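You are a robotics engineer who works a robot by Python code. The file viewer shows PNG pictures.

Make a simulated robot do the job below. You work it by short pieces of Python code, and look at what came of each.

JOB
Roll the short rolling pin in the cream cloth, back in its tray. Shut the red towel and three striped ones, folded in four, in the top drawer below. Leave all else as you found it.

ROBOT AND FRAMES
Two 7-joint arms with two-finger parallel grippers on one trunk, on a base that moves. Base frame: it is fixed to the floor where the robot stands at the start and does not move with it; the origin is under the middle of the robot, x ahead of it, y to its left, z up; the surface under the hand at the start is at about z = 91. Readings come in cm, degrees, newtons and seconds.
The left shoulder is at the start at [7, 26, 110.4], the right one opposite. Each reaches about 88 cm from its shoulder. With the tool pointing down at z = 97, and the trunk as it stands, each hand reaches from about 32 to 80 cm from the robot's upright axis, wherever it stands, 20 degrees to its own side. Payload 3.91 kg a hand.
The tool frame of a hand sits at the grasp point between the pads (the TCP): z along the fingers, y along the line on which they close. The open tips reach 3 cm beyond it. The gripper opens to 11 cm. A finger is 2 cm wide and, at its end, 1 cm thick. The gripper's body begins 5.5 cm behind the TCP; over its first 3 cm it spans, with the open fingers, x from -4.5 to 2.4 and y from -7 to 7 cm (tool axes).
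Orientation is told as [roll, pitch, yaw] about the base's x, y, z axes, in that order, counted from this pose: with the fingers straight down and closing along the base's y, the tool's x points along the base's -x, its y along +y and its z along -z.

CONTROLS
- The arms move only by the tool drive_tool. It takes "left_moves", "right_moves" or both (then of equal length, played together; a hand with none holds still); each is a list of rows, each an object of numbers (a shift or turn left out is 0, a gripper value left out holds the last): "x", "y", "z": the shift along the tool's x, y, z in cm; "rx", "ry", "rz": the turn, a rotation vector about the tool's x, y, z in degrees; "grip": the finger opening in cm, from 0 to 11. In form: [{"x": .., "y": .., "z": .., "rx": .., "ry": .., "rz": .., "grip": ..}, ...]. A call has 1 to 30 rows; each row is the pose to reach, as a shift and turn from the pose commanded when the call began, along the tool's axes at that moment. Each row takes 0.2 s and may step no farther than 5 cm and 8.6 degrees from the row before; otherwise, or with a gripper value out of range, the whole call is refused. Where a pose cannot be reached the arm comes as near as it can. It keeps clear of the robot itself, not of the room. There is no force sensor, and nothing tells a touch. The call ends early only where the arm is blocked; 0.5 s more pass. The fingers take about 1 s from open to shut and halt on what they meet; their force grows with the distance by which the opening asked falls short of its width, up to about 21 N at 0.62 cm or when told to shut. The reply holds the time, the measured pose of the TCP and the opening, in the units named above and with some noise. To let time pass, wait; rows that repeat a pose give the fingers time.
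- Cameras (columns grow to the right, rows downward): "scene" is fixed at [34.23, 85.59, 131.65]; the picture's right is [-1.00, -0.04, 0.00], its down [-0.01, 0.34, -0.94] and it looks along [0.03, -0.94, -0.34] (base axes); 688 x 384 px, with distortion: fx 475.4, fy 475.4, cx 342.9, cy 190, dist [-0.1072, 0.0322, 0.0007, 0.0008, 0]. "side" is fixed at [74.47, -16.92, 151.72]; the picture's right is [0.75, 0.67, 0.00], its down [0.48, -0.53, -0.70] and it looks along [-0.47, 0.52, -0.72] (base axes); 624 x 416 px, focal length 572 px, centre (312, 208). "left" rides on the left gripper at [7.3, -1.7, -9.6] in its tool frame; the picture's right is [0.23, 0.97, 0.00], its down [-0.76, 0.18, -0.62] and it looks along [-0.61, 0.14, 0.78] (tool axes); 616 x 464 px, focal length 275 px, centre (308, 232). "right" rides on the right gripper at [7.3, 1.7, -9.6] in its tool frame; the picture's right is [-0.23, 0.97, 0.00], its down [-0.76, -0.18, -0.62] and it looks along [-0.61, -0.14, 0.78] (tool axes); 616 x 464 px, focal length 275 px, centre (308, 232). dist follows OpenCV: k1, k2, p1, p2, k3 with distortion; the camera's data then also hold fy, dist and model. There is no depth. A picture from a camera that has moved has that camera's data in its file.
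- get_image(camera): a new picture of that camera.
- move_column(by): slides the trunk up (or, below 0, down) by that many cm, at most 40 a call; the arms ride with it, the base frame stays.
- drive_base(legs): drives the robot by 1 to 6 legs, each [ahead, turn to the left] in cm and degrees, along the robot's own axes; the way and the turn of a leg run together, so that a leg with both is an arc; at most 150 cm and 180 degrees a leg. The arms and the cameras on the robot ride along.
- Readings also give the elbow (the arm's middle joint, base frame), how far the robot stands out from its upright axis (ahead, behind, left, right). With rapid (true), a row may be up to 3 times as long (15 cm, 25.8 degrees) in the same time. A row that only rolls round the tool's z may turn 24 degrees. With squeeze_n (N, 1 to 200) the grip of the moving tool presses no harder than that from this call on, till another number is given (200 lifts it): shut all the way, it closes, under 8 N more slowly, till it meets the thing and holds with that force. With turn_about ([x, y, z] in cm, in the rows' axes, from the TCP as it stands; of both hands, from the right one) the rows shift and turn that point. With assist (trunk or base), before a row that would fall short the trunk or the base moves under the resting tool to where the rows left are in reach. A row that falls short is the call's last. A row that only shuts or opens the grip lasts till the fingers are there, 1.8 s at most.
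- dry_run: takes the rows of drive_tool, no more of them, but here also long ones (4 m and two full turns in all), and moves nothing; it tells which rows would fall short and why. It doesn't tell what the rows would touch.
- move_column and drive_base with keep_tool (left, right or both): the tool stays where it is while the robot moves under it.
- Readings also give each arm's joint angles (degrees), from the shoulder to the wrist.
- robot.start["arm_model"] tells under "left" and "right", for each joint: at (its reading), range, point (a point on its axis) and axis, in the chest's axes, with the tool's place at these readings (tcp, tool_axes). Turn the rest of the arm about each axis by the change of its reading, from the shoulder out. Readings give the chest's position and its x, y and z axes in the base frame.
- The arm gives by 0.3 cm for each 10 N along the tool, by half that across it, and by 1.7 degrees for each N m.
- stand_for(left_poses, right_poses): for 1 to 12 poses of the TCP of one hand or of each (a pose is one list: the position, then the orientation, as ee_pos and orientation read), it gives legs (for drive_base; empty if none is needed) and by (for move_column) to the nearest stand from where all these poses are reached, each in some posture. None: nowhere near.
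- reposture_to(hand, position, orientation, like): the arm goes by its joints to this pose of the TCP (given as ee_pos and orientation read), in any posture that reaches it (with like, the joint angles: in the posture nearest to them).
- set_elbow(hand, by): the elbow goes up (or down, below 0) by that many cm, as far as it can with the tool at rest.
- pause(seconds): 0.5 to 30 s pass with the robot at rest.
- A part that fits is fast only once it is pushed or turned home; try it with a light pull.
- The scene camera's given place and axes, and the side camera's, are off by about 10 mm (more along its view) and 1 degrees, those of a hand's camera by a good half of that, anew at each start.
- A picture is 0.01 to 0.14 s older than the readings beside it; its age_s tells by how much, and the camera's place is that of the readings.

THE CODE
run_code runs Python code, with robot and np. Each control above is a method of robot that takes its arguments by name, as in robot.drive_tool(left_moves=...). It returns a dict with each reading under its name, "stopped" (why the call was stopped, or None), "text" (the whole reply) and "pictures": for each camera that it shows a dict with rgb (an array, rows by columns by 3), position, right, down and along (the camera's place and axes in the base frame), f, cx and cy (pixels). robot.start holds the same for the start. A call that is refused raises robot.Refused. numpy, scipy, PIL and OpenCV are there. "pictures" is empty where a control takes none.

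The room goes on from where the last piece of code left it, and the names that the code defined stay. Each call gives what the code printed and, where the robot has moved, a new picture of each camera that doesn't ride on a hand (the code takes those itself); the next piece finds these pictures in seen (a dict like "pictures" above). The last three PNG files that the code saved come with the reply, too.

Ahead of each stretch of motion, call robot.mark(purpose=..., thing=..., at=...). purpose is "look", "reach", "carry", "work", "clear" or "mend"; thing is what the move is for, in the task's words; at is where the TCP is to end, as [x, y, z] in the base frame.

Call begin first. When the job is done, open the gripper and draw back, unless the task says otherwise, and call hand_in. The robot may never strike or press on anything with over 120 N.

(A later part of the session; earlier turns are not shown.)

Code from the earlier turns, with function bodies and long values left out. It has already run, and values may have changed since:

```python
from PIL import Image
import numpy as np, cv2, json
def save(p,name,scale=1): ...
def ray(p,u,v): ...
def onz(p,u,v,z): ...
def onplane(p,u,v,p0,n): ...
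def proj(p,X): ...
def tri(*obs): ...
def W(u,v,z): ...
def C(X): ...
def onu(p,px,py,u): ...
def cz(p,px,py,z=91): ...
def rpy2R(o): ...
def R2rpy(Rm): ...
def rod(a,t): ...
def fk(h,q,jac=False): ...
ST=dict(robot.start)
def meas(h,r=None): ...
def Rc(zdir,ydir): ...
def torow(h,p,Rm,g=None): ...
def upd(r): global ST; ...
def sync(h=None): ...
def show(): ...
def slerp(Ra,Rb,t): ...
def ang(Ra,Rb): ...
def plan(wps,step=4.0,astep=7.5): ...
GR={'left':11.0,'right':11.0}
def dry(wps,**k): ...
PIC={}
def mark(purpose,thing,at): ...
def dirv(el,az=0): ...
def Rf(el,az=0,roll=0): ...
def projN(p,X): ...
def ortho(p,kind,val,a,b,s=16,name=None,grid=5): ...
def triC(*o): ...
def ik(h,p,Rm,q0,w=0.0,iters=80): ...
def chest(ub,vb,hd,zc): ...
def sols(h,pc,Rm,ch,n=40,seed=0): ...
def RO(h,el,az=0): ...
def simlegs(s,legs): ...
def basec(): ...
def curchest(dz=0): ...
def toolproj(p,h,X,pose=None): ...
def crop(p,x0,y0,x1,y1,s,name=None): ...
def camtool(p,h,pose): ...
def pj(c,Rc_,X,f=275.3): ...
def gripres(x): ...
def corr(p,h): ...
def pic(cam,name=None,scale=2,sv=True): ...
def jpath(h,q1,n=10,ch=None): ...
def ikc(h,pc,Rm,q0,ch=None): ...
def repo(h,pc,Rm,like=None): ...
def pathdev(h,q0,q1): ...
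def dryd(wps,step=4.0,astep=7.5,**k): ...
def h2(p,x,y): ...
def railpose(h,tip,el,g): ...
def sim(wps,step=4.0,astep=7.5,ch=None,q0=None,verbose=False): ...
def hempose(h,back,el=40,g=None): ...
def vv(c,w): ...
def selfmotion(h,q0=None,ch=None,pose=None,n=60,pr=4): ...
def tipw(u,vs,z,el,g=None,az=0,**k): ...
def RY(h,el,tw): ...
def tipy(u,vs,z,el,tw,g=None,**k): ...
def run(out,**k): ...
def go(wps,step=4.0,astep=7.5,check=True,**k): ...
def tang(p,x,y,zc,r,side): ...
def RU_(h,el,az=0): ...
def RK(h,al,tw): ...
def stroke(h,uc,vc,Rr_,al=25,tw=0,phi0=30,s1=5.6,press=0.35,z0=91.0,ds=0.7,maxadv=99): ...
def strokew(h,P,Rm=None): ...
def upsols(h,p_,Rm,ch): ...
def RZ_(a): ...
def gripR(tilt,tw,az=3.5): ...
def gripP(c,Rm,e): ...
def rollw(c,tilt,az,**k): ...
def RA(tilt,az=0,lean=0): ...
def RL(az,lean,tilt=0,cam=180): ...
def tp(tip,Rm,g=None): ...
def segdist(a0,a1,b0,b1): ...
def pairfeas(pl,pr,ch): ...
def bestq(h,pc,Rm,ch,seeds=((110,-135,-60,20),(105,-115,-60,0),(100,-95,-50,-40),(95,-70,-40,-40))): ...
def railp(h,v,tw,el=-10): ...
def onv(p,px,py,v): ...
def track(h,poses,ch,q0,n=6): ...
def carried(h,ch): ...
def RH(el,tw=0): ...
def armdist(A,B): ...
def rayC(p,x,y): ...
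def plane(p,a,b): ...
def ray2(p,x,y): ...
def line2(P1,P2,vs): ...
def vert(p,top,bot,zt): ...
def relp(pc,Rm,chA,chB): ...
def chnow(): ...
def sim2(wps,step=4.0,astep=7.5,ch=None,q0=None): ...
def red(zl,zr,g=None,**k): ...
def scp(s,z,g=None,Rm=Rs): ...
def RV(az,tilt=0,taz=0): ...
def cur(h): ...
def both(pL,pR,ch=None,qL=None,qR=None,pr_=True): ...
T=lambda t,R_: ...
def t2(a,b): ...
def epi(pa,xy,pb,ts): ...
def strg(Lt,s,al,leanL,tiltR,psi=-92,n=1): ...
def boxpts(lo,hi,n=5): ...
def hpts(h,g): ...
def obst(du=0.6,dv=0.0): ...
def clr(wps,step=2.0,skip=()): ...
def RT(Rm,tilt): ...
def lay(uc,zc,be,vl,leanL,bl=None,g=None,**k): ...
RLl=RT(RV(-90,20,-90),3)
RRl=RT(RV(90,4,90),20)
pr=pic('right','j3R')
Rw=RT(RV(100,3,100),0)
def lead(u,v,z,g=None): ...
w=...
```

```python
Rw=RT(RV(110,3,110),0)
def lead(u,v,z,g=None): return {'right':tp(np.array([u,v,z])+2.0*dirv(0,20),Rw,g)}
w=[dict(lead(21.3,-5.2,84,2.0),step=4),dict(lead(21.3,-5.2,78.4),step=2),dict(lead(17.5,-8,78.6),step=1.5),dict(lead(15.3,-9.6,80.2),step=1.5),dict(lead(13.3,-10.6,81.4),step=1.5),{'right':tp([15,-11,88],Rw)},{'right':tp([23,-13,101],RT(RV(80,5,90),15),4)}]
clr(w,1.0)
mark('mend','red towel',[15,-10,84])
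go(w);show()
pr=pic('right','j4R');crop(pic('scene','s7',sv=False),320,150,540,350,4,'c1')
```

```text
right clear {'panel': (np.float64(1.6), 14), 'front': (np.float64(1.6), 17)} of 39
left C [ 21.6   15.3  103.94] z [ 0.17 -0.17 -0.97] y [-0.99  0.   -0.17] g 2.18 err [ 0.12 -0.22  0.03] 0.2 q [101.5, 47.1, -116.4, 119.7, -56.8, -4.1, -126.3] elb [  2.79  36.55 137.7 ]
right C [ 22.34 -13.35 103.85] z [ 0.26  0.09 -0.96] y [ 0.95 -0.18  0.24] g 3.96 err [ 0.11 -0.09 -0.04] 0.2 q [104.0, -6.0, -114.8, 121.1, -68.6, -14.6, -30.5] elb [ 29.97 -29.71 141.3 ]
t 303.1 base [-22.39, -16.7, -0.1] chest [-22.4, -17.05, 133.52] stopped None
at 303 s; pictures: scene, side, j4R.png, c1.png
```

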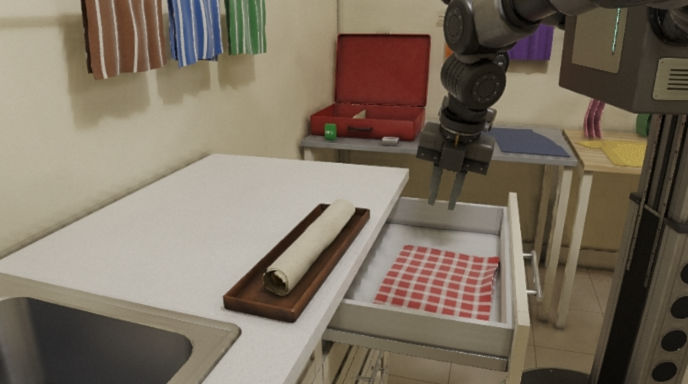

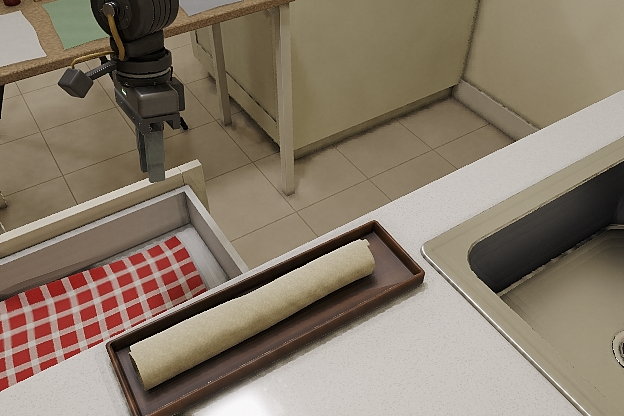

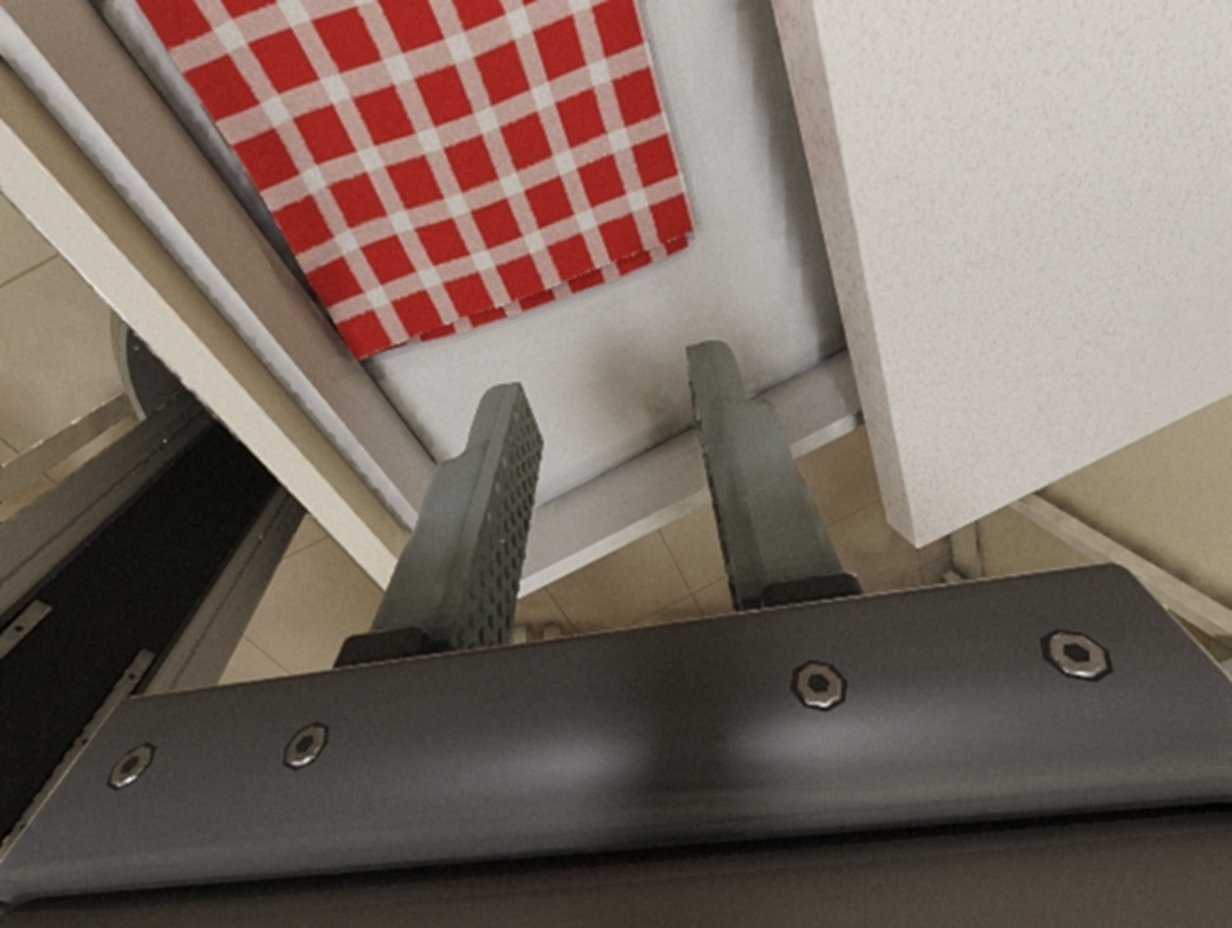

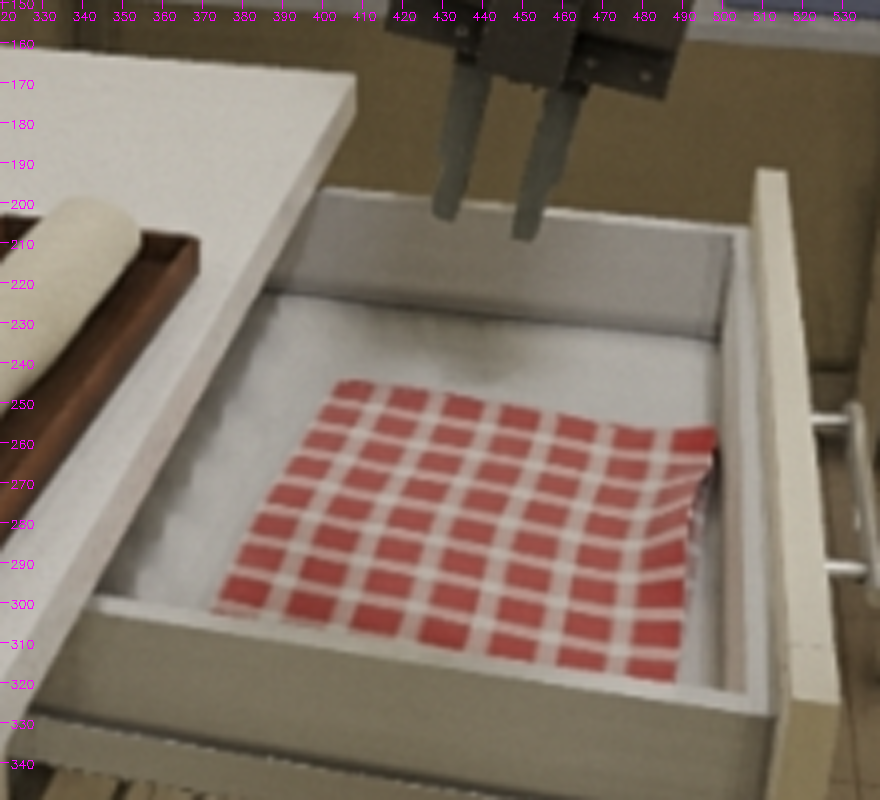

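```python
def RI(h,el,az=0): return Rf(el,az,-90 if h=='left' else 90)
print(C(RI('right',-30)[:,0]),C(RI('left',-30)[:,0]))
legF=[22,-13];bF=simlegs(basec(),[legF]);print(bF)
for zc in (140,144):
  chF=chest(*bF,zc);chB=chest(*basec(),zc);dz=zc-ST['chest position'][2]
  for el in (-25,-35,-45):
    rail=np.array([90.6,-39,140]);d=dirv(el)
    pre=T(rail-11*d,RI('right',el));c0=cur('right')
    m1,e1,P1,Q1=track('right',[(c0[0]+[0,0,dz],c0[1]),relp(*pre,chF,chB)],chB,ST['right_joint angles'])
    m2,e2,P2,Q2=track('right',[pre,T(rail+1.7*d,RI('right',el))],chF,Q1[-1])
    print(zc,el,round(m1),round(e1,1),Q1[-1],round(m2),round(e2,1),Q2[-1],P2[-1,3].round())
```

```text
[-0.  1. -0.] [-0. -1. -0.]
[  4.54 -18.69   2.3 ]
140 -25 11 0.0 [ 129.   28. -118.   94.  -53.  -26. -115.] 26 0.0 [ 116.   19. -121.   65.  -37.  -18. -131.] [ 46. -53. 155.]
140 -35 13 0.0 [ 131.   23. -118.   80.  -57.   -8. -120.] 25 0.0 [ 117.   14. -122.   53.  -45.   -3. -132.] [ 47. -50. 155.]
140 -45 14 0.0 [ 132.   15. -122.   61.  -61.   11. -129.] 17 0.0 [ 115.    5. -130.   32.  -50.   19. -137.] [ 48. -44. 154.]
144 -25 12 0.0 [ 126.   28. -119.   97.  -51.  -30. -114.] 25 0.0 [ 113.   20. -122.   67.  -34.  -22. -130.] [ 47. -54. 157.]
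144 -35 13 0.0 [ 128.   25. -119.   85.  -55.  -13. -118.] 24 0.0 [ 114.   16. -123.   57.  -42.   -7. -131.] [ 47. -51. 158.]
144 -45 15 0.0 [ 129.   18. -121.   67.  -59.    6. -125.] 20 0.0 [ 113.    8. -127.   40.  -48.   12. -134.] [ 48. -46. 157.]
at 303 s; pictures: none, as the robot has not moved
```

```python
ims=[ortho(PIC[k],'wall',96,(-80,70),(100,200),3,None,20) for k in ('l2','l3','l9','g1L')]
Image.fromarray(np.vstack([np.hstack(ims[:2]),np.hstack(ims[2:])])).save('wall.png')
a=ortho(PIC['f4L'],'wall',89.6,(-65,-5),(115,145),16,'k1');a=ortho(PIC['g1R'],'wall',89.6,(-50,20),(115,145),14,'k2')
```

```text
at 303 s; pictures: wall.png, k1.png, k2.png
```

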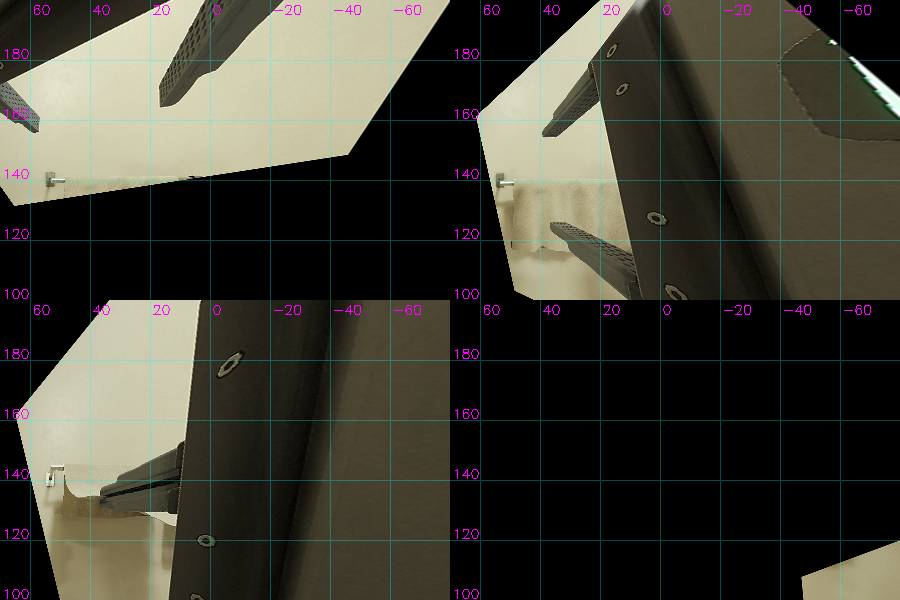

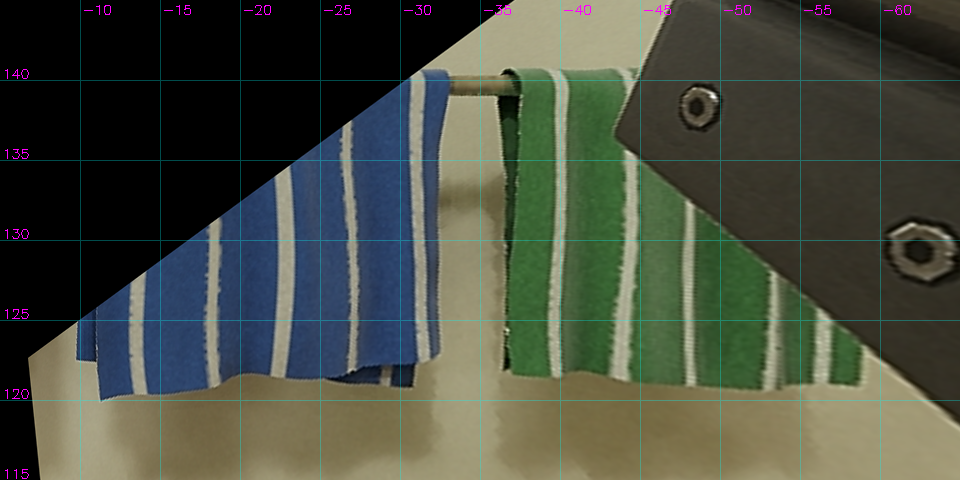

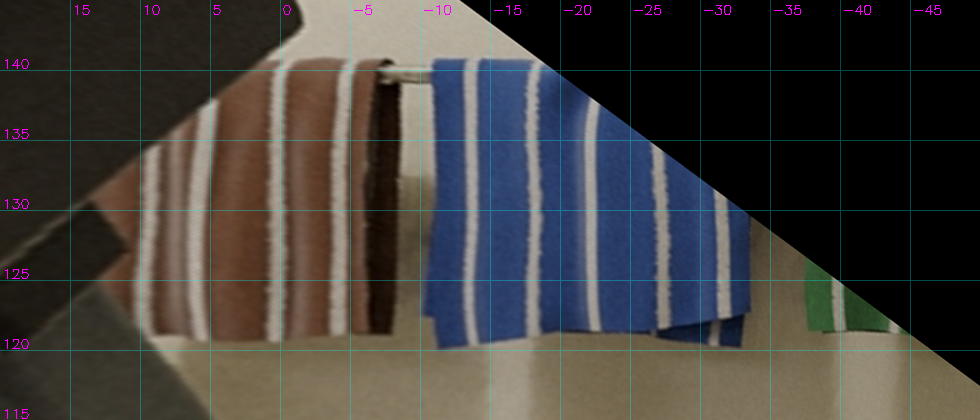

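```python
def relC(a,l,z,b=None):
    b=basec() if b is None else b;h=np.radians(b[2]);return np.array([b[0]+a*np.cos(h)-l*np.sin(h),b[1]+a*np.sin(h)+l*np.cos(h),z])
mark('reach','green striped towel',[89,-39,141])
r=upd(robot.move_column(by=7));sync()
chF=chest(*bF,ST['chest position'][2]);EL=-38;d=dirv(EL);rail=np.array([90.6,-39,140])
pre=relp(*T(rail-12*d,RI('right',EL)),chF,chnow())
hd=basec()[2];azL=hd-79
wait=tp(relC(43,5,114),RV(azL,78,azL),4.2)
w=[{'right':(pre[0],pre[1],4.5),'left':wait}]
sim2(w);go(w);show()
```

```text
left n 14 err 0.0 margin 20 minz elb 129 w5 120 end [  66   53 -104  123    5    4 -122] elb [ -3.  38. 129.]
right n 14 err 0.0 margin 14 minz elb 151 w5 139 end [ 133   21 -119   77  -58   -3 -121] elb [ 26. -49. 164.]
arm dist [28, 29, 30, 31, 32, 34, 36, 39, 41, 44, 47, 50, 53, 56]
left C [ 21.65  -3.22 114.72] z [ 0.43 -0.88 -0.21] y [-0.9  -0.44 -0.01] g 4.18 err [-0.05  0.03  0.1 ] 0.3 q [64.7, 53.2, -102.5, 123.5, 3.8, 4.3, -122.7] elb [ -2.84  37.8  129.1 ]
right C [ 59.69 -25.02 149.29] z [ 0.77  0.18 -0.62] y [0.6  0.14 0.79] g 4.48 err [-0.07  0.12  0.06] 0.1 q [132.4, 21.0, -118.2, 77.1, -58.7, -2.9, -120.7] elb [ 26.18 -49.11 163.9 ]
t 309.0 base [-22.39, -16.7, -0.1] chest [-22.38, -17.09, 140.47] stopped None
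at 309 s; pictures: scene, side
```

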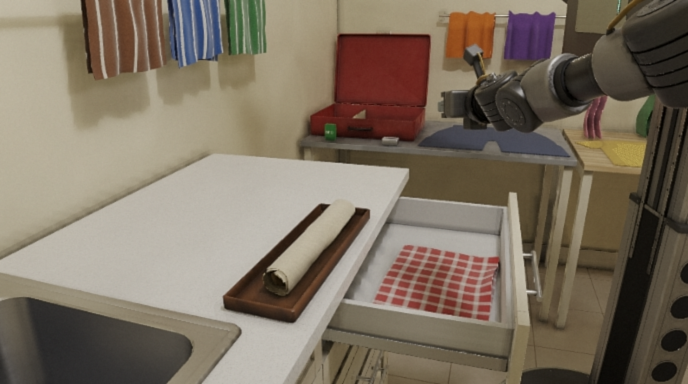

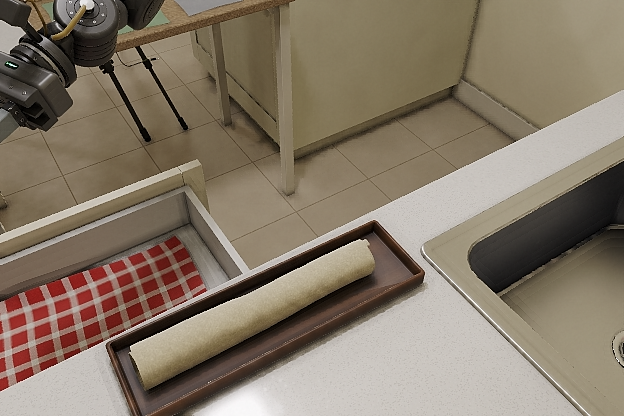

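```python
r=upd(robot.drive_base(legs=[[21.5,-13]]));sync();print(basec());show()
pr=pic('right','k1R');pl=pic('left','k1L')
```

```text
[  4.38 -19.12   2.3 ]
left C [ 46.42  -9.07 114.6 ] z [ 0.23 -0.95 -0.21] y [-0.97 -0.24 -0.  ] g 4.18 err [0. 0. 0.] 0.0 q [64.5, 53.1, -102.4, 123.4, 3.9, 4.4, -122.5] elb [ 31.35  36.43 129.1 ]
right C [ 78.76 -38.83 149.14] z [ 0.79  0.   -0.62] y [0.62 0.   0.79] g 4.48 err [0. 0. 0.] 0.0 q [132.4, 21.0, -118.2, 77.0, -58.7, -2.9, -120.9] elb [ 40.41 -54.84 163.9 ]
t 311.2 base [-0.86, -19.6, -13.1] chest [-0.81, -19.76, 140.46] stopped None
at 311 s; pictures: scene, side, k1R.png, k1L.png
```

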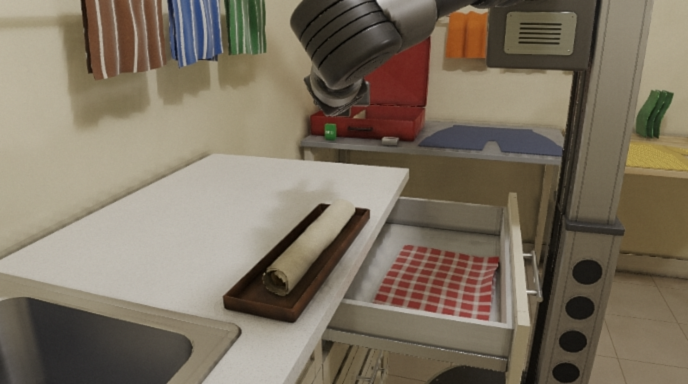

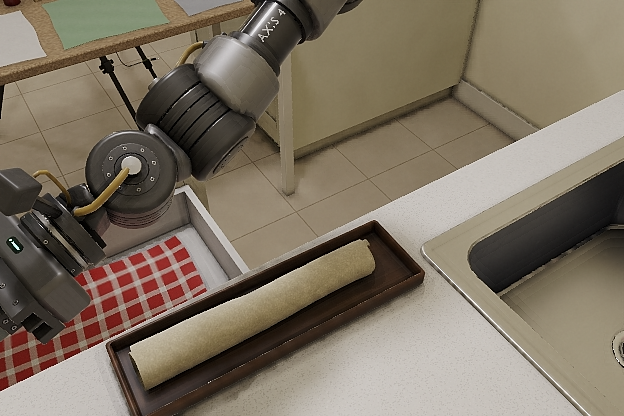

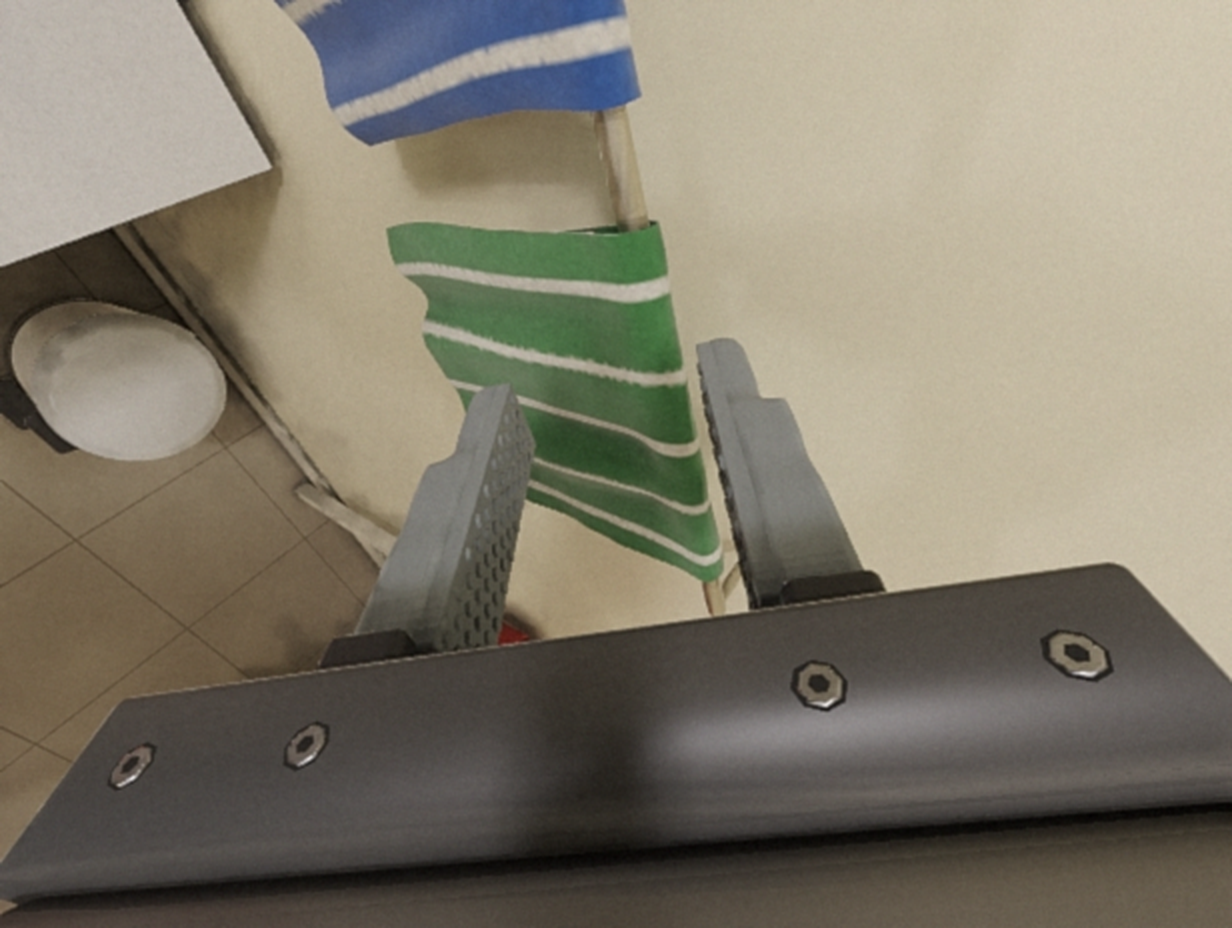

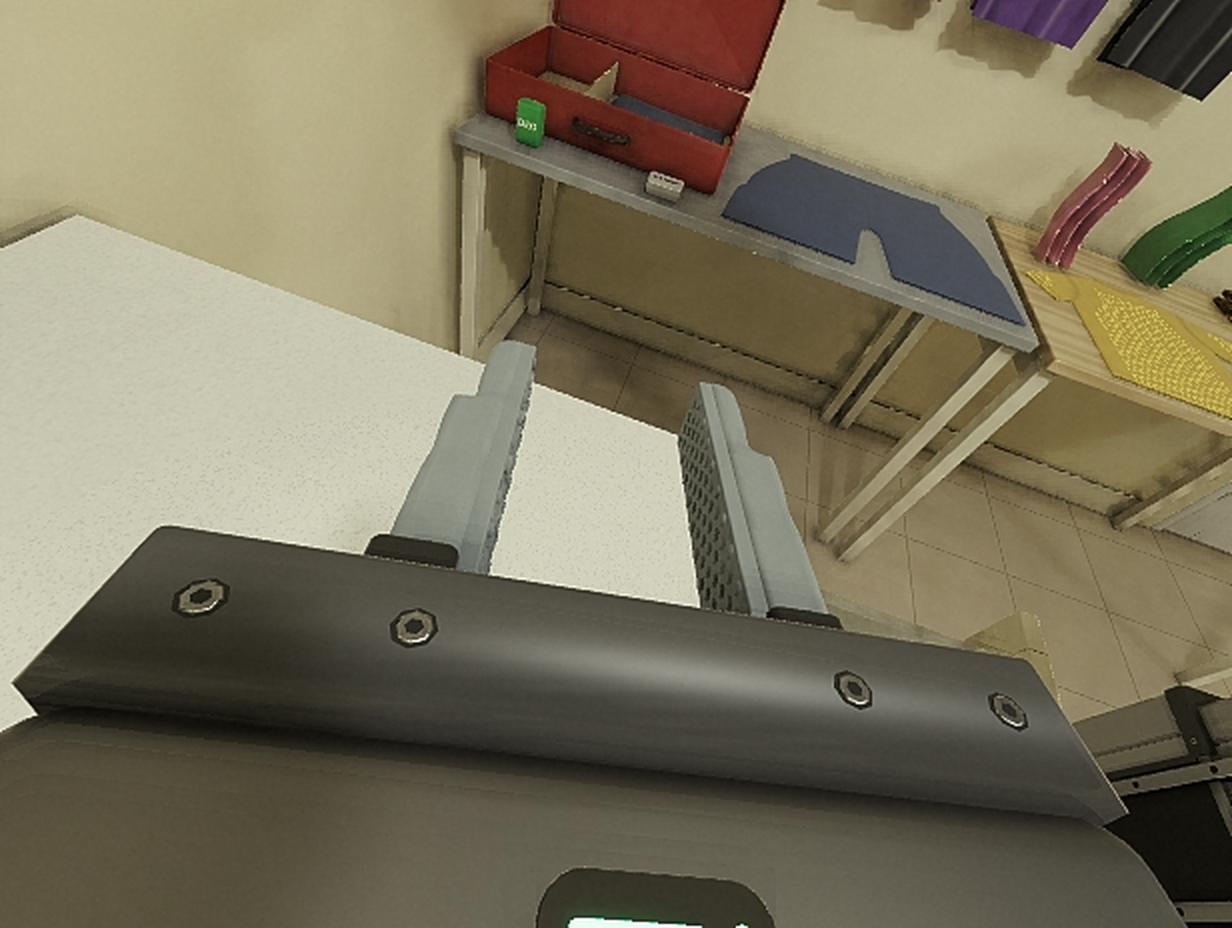

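```python
pr=pic('right','k2R',2)
```

```text
at 311 s; pictures: k2R.png
```

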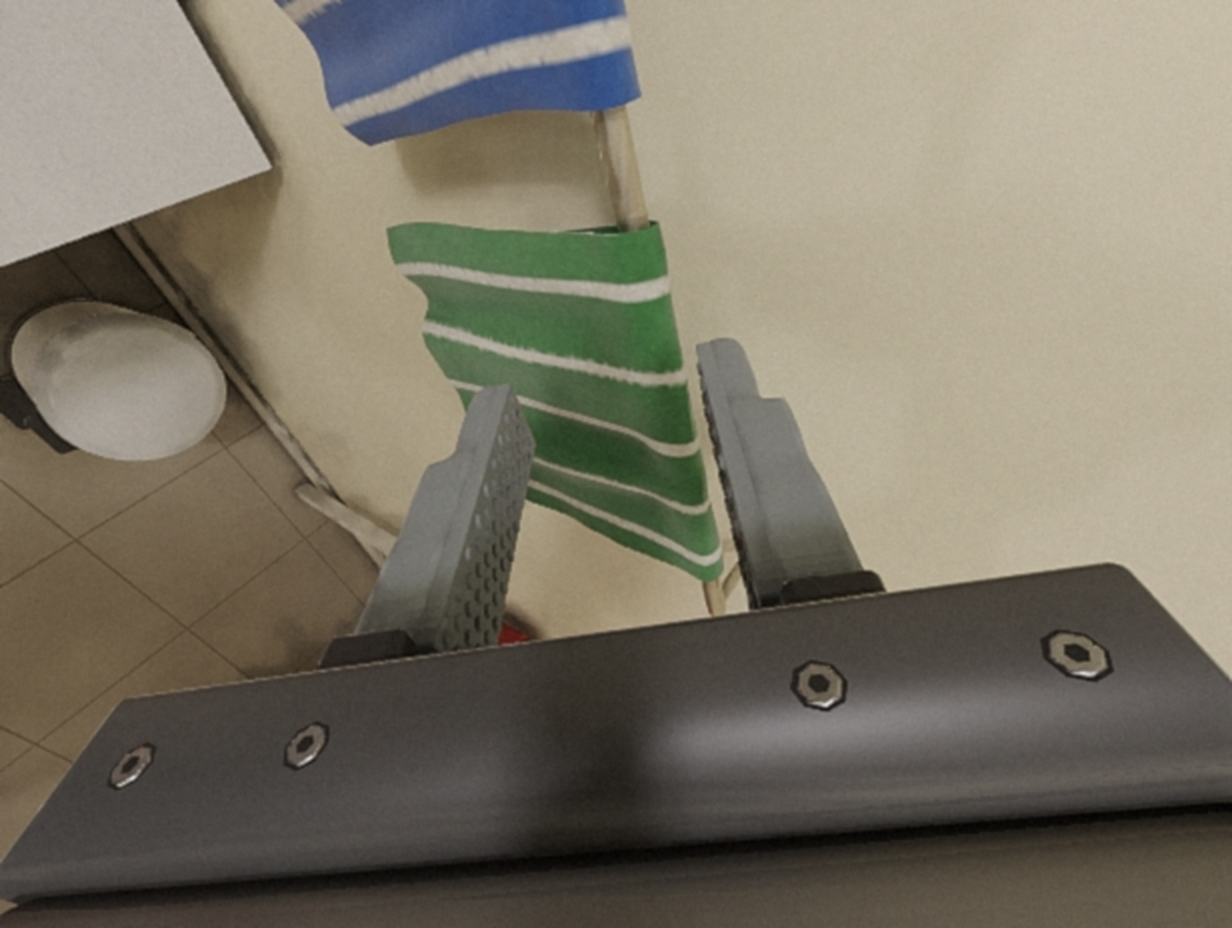

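```python
ps=pic('scene','k2S',2);pd_=pic('side','k2D',2)
crop(pr,270,40,370,150,9,'k2c')
print(list(PIC.keys()))
print(cur('right')[0],C(pr['position']))
```

```text
['l1', 'l2', 'r2', 'S1', 'D1', 'r3', 'l3', 'l4', 'r4', 'l5', 'r5', 'l6', 'r6', 'l7', 'r7', 'l8', 'r8', 'l9', 'r9', 'l10', 'r10', 'l11', 'r11', 'l12', 'r12', 'l13', 'r13', 'l14', 'r14', 'l15', 'r15', 'l16', 'r16', 'l17', 'r17', 'r18', 'r19', 'l19', 'r20', 'l20', 'r21', 'l21', 'r22', 'l22', 'l23', 'r24', 'l24', 'l25', 'r25', 'l26', 'r26', 'r27', 'r28', 'r29', 'l29', 'r30', 'l31', 'r31', 'a_scene.png', 'a_side.png', 'bL', 'bR', 'd1L', 'd1R', 'd2L', 'd3L', 'd4R', 'd4L', 's5', 'd5', 'd5L', 'd5R', 'e0L', 'e1L', 'e1R', 'e2L', 'e2R', 'e3L', 'e3R', 'e4L', 'e4R', 's6', 'f1L', 'f1R', 'f2L', 'f3L', 'f3R', 's7', 'f4L', 'f4R', 'g1L', 'g1R', 'g2L', 'g2R', 'g3L', 'g4L', 'd7', 's8', 'h1L', 's9', 'h2L', 'h3L', 'h4L', 'h5L', 'h6L', 'h7L', 'i1L', 'i2R', 'i2L', 'i3R', 'i3L', 'i4R', 'i5R', 'i5L', 'i6R', 'i6L', 'i7R', 'i7L', 'i8R', 'i8L', 'j1R', 'j1L', 'j2R', 'j2L', 'j3R', 'j3L', 'j4R', 'k1R', 'k1L', 'k2R', 'k2S', 'k2D']
[ 78.76 -38.83 149.14] [ 72.76 -31.88 155.97]
at 311 s; pictures: k2S.png, k2D.png, k2c.png
```

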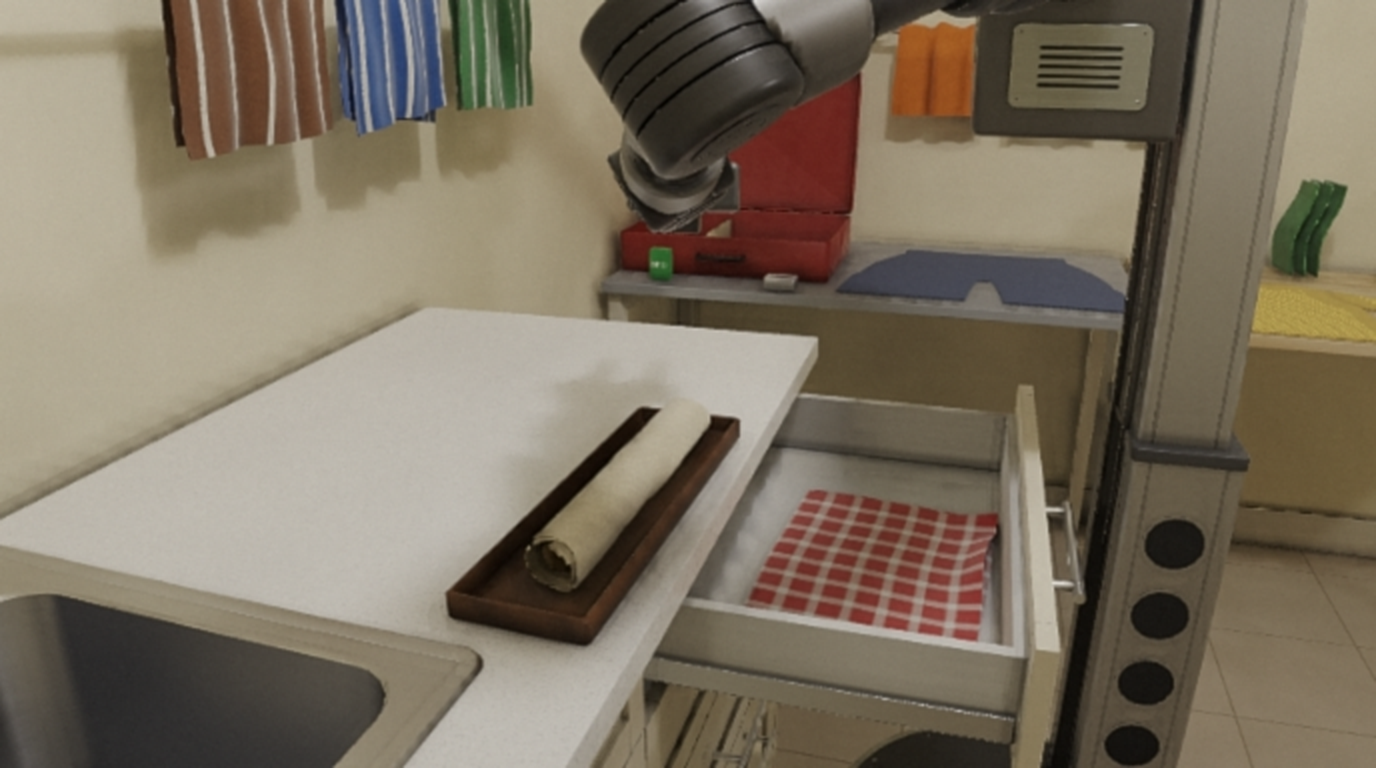

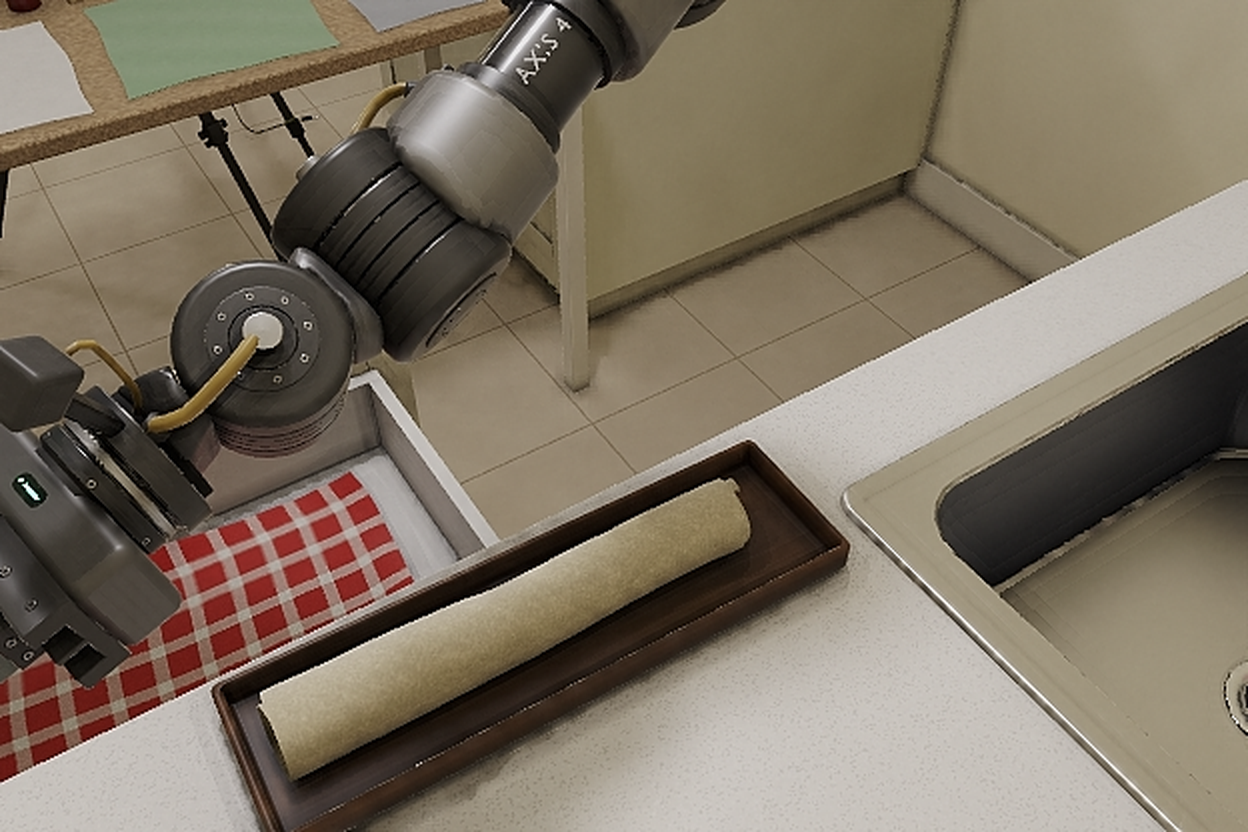

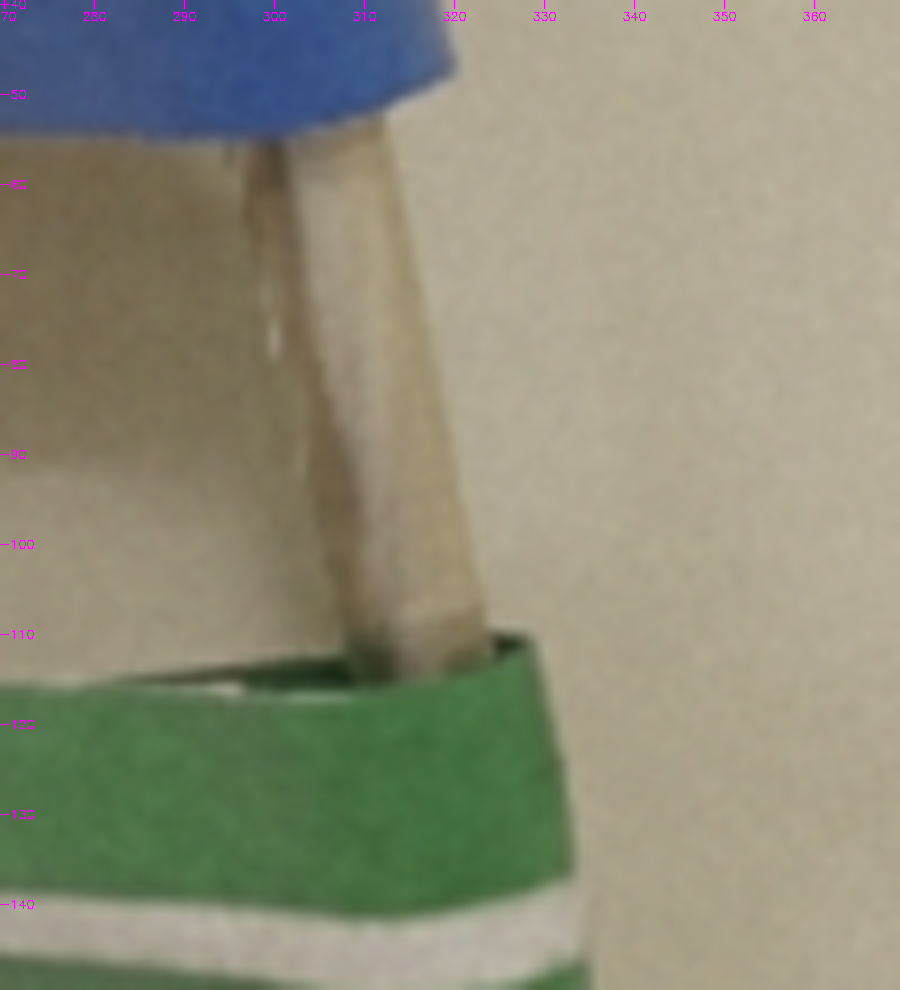

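```python
for px in [(304.3,58),(310.3,85),(315.6,110),(357.3,302)]:
    print(px,cz(pr,*px,140).round(2))
# width check
for a,b in [((296.3,59),(312.8,56)),((307.2,109),(323.5,107))]:
    A=cz(pr,*a,140);o=C(pr['position']);D=np.linalg.norm((A+cz(pr,*b,140))/2-o)
    _,d1=ray2(pr,2*a[0]+.5,2*a[1]+.5);_,d2=ray2(pr,2*b[0]+.5,2*b[1]+.5);print('dia',D*np.arccos(d1@d2),D)
for px in [(328.3,110.3),(316,115.3),(300,116.5),(250,113.5),(194,114)]:
    print(px,onu(pr,*px,90.3).round(2),onu(pr,*px,89.6).round(2))
im=ortho(pr,'wall',90,(-65,-25),(115,145),24,'k2o')
pl=pic('left','k2L',2)
```

```text
(304.3, 58) [ 91.57 -34.45 140.  ]
(310.3, 85) [ 91.63 -36.36 140.  ]
(315.6, 110) [ 91.66 -38.33 140.  ]
(357.3, 302) [ 92.31 -65.96 140.  ]
dia 1.2755981441685997 24.857648574747934
dia 1.3877435817646022 25.574636667914323
(328.3, 110.3) [ 90.3  -37.91 142.38] [ 89.6  -37.67 142.92]
(316, 115.3) [ 90.3  -38.28 141.08] [ 89.6  -38.02 141.67]
(300, 116.5) [ 90.3  -38.37 139.34] [ 89.6  -38.11 140.  ]
(250, 113.5) [ 90.3  -38.07 132.95] [ 89.6  -37.82 133.86]
(194, 114) [ 90.3  -38.04 122.47] [ 89.6  -37.8  123.81]
at 311 s; pictures: k2o.png, k2L.png
```

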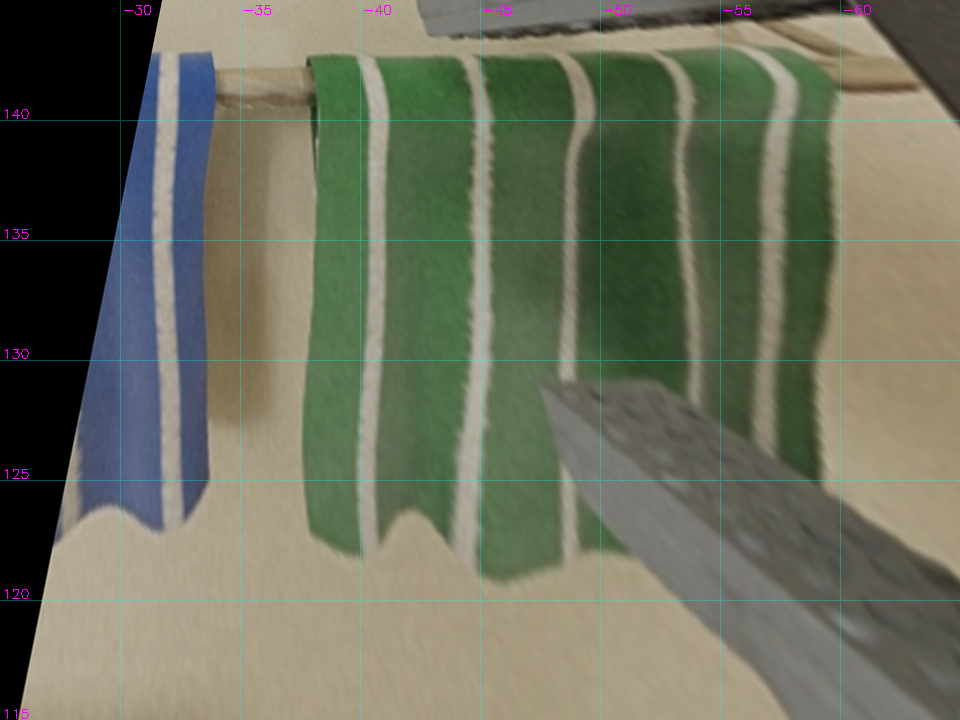

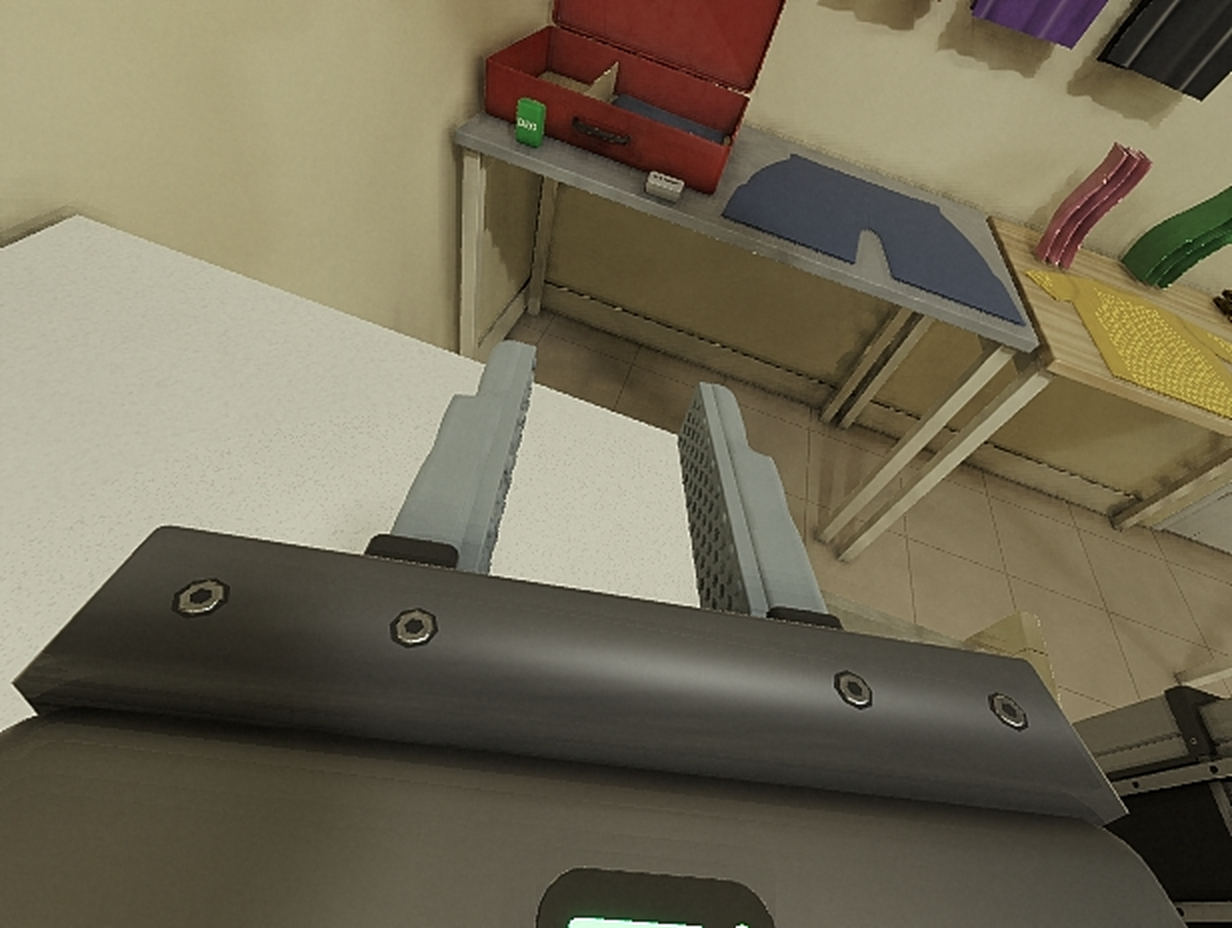

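```python
EL=-38;d=dirv(EL);rail=np.array([91.7,-40.3,140.]);Rg=RI('right',EL)
tipg=rail+1.6*d
w=[{'right':tp(tipg-4.5*d,Rg,4.5)},{'right':tp(tipg,Rg),'step':1.5}]
sim2(w);print(dryd(w))
mark('reach','green striped towel',tp(tipg,Rg)[0])
go(w);show()
pr=pic('right','k3R',2)
```

```text
left n 6 err 0.0 margin 21 minz elb 129 w5 120 end [  64   53 -102  123    4    4 -122] elb [ 32.  36. 129.]
right n 6 err 0.0 margin 22 minz elb 155 w5 157 end [ 115   11 -125   43  -45    6 -135] elb [ 47. -48. 155.]
arm dist [56, 57, 57, 57, 56, 55]
(6, 'every row is in reach')
left C [ 46.16  -9.02 114.7 ] z [ 0.23 -0.95 -0.21] y [-0.97 -0.23 -0.  ] g 4.18 err [-0.26  0.04  0.1 ] 0.2 q [64.6, 53.2, -102.5, 123.4, 3.9, 4.4, -122.5] elb [ 31.35  36.43 129.1 ]
right C [ 90.27 -40.26 141.1 ] z [ 0.79  0.   -0.62] y [0.62 0.   0.79] g 4.48 err [-0.32  0.04  0.24] 0.2 q [115.5, 10.8, -124.5, 42.9, -45.2, 5.9, -135.3] elb [ 47.07 -48.13 155.1 ]
t 313.0 base [-0.88, -19.6, -13.1] chest [-1.11, -19.63, 140.47] stopped None
at 314 s; pictures: scene, side, k3R.png
```

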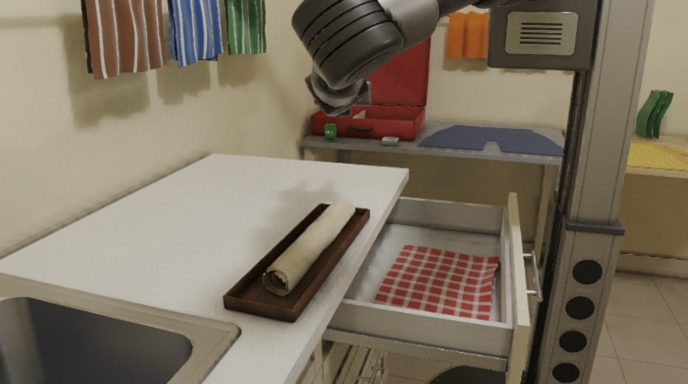

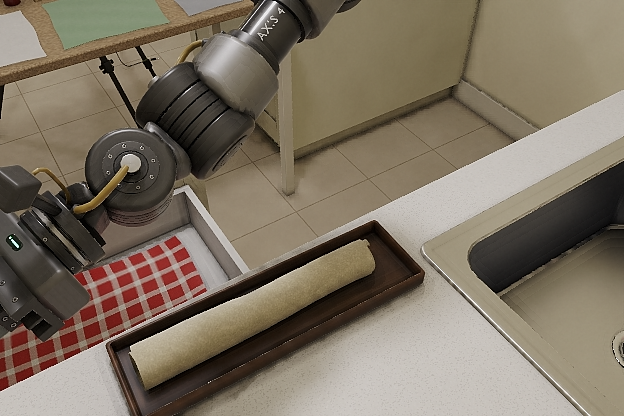

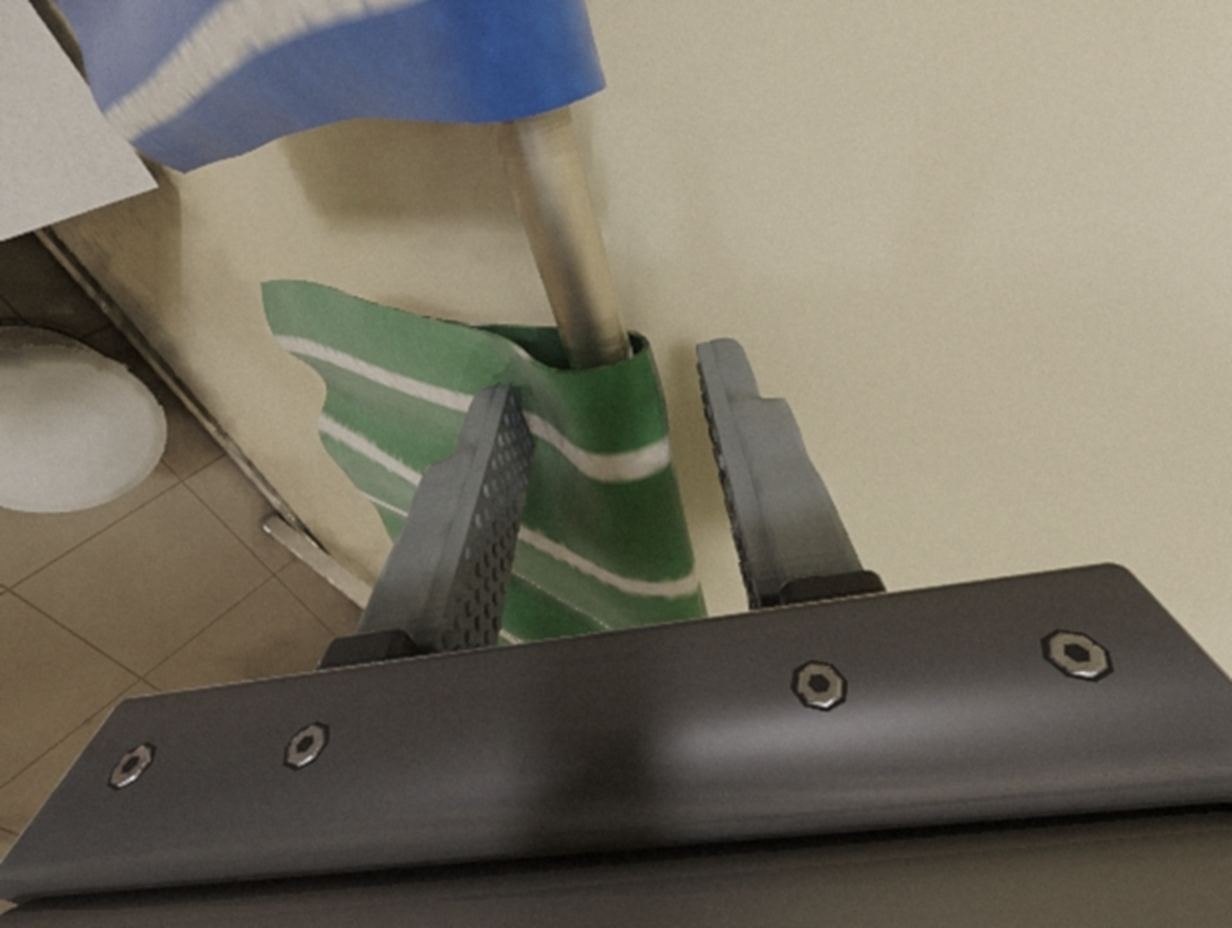

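```python
crop(pr,235,40,375,230,5,'k3c')
def tool_of(h,X):
    p,Rm=cur(h);return (Rm.T@(W(*X)-W(*p))).round(2)
for px in [(270.5,66),(283,120),(295.5,170)]:
    X=cz(pr,*px,140);print(px,X.round(2),tool_of('right',X))
X,e=triC((PIC['k2R'],328.3,110.3),(pr,323,167.5));print(X,e,tool_of('right',X))
X,e=triC((PIC['k2R'],320,47.5),(pr,302.5,43));print('blue corner',X,e)
X,e=triC((PIC['k2R'],194,114),(pr,131,141.5));print('green hem corner',X,e)
```

```text
(270.5, 66) [ 91.83 -34.37 140.  ] [5.89 0.1  1.93]
(283, 120) [ 91.72 -36.14 140.  ] [4.12 0.03 1.83]
(295.5, 170) [ 91.64 -38.19 140.  ] [ 2.07 -0.02  1.77]
[ 93.31 -38.94 140.06] [0.01, 0.01] [1.31 1.05 3.04]
blue corner [ 92.84 -34.06 140.7 ] [0.06, 0.06]
green hem corner [ 93.34 -39.03 116.66] [0.09, 0.09]
at 314 s; pictures: k3c.png
```

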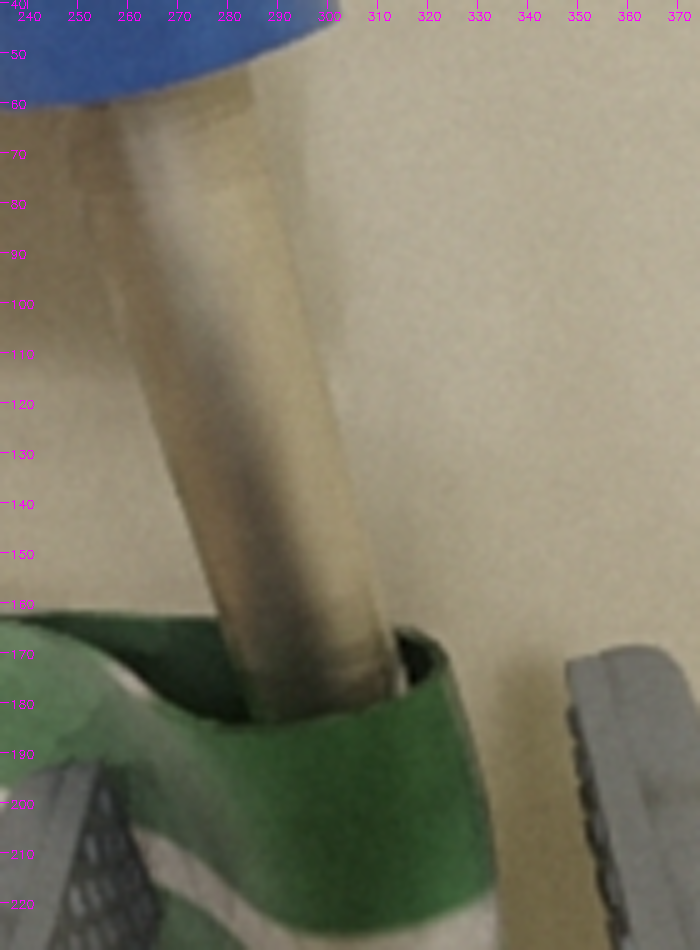

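```python
mark('reach','green striped towel',cur('right')[0])
r=upd(robot.drive_tool(right_moves=[{'grip':0}],squeeze_n=8));GR['right']=0
show()
pr=pic('right','k4R',2)
```

```text
left C [ 46.19  -8.99 114.68] z [ 0.23 -0.95 -0.21] y [-0.97 -0.23 -0.  ] g 4.18 err [-0.23  0.08  0.08] 0.1 q [64.5, 53.1, -102.5, 123.4, 3.9, 4.4, -122.6] elb [ 31.35  36.43 129.1 ]
right C [ 90.41 -40.22 141.24] z [ 0.8   0.   -0.61] y [0.61 0.   0.8 ] g 1.66 err [-0.19  0.08  0.38] 0.7 q [115.5, 11.0, -124.3, 43.5, -44.7, 5.0, -135.2] elb [ 47.1  -48.22 155.1 ]
t 316.1 base [-0.88, -19.6, -13.1] chest [-1.06, -19.59, 140.47] stopped None
at 317 s; pictures: scene, side, k4R.png
```

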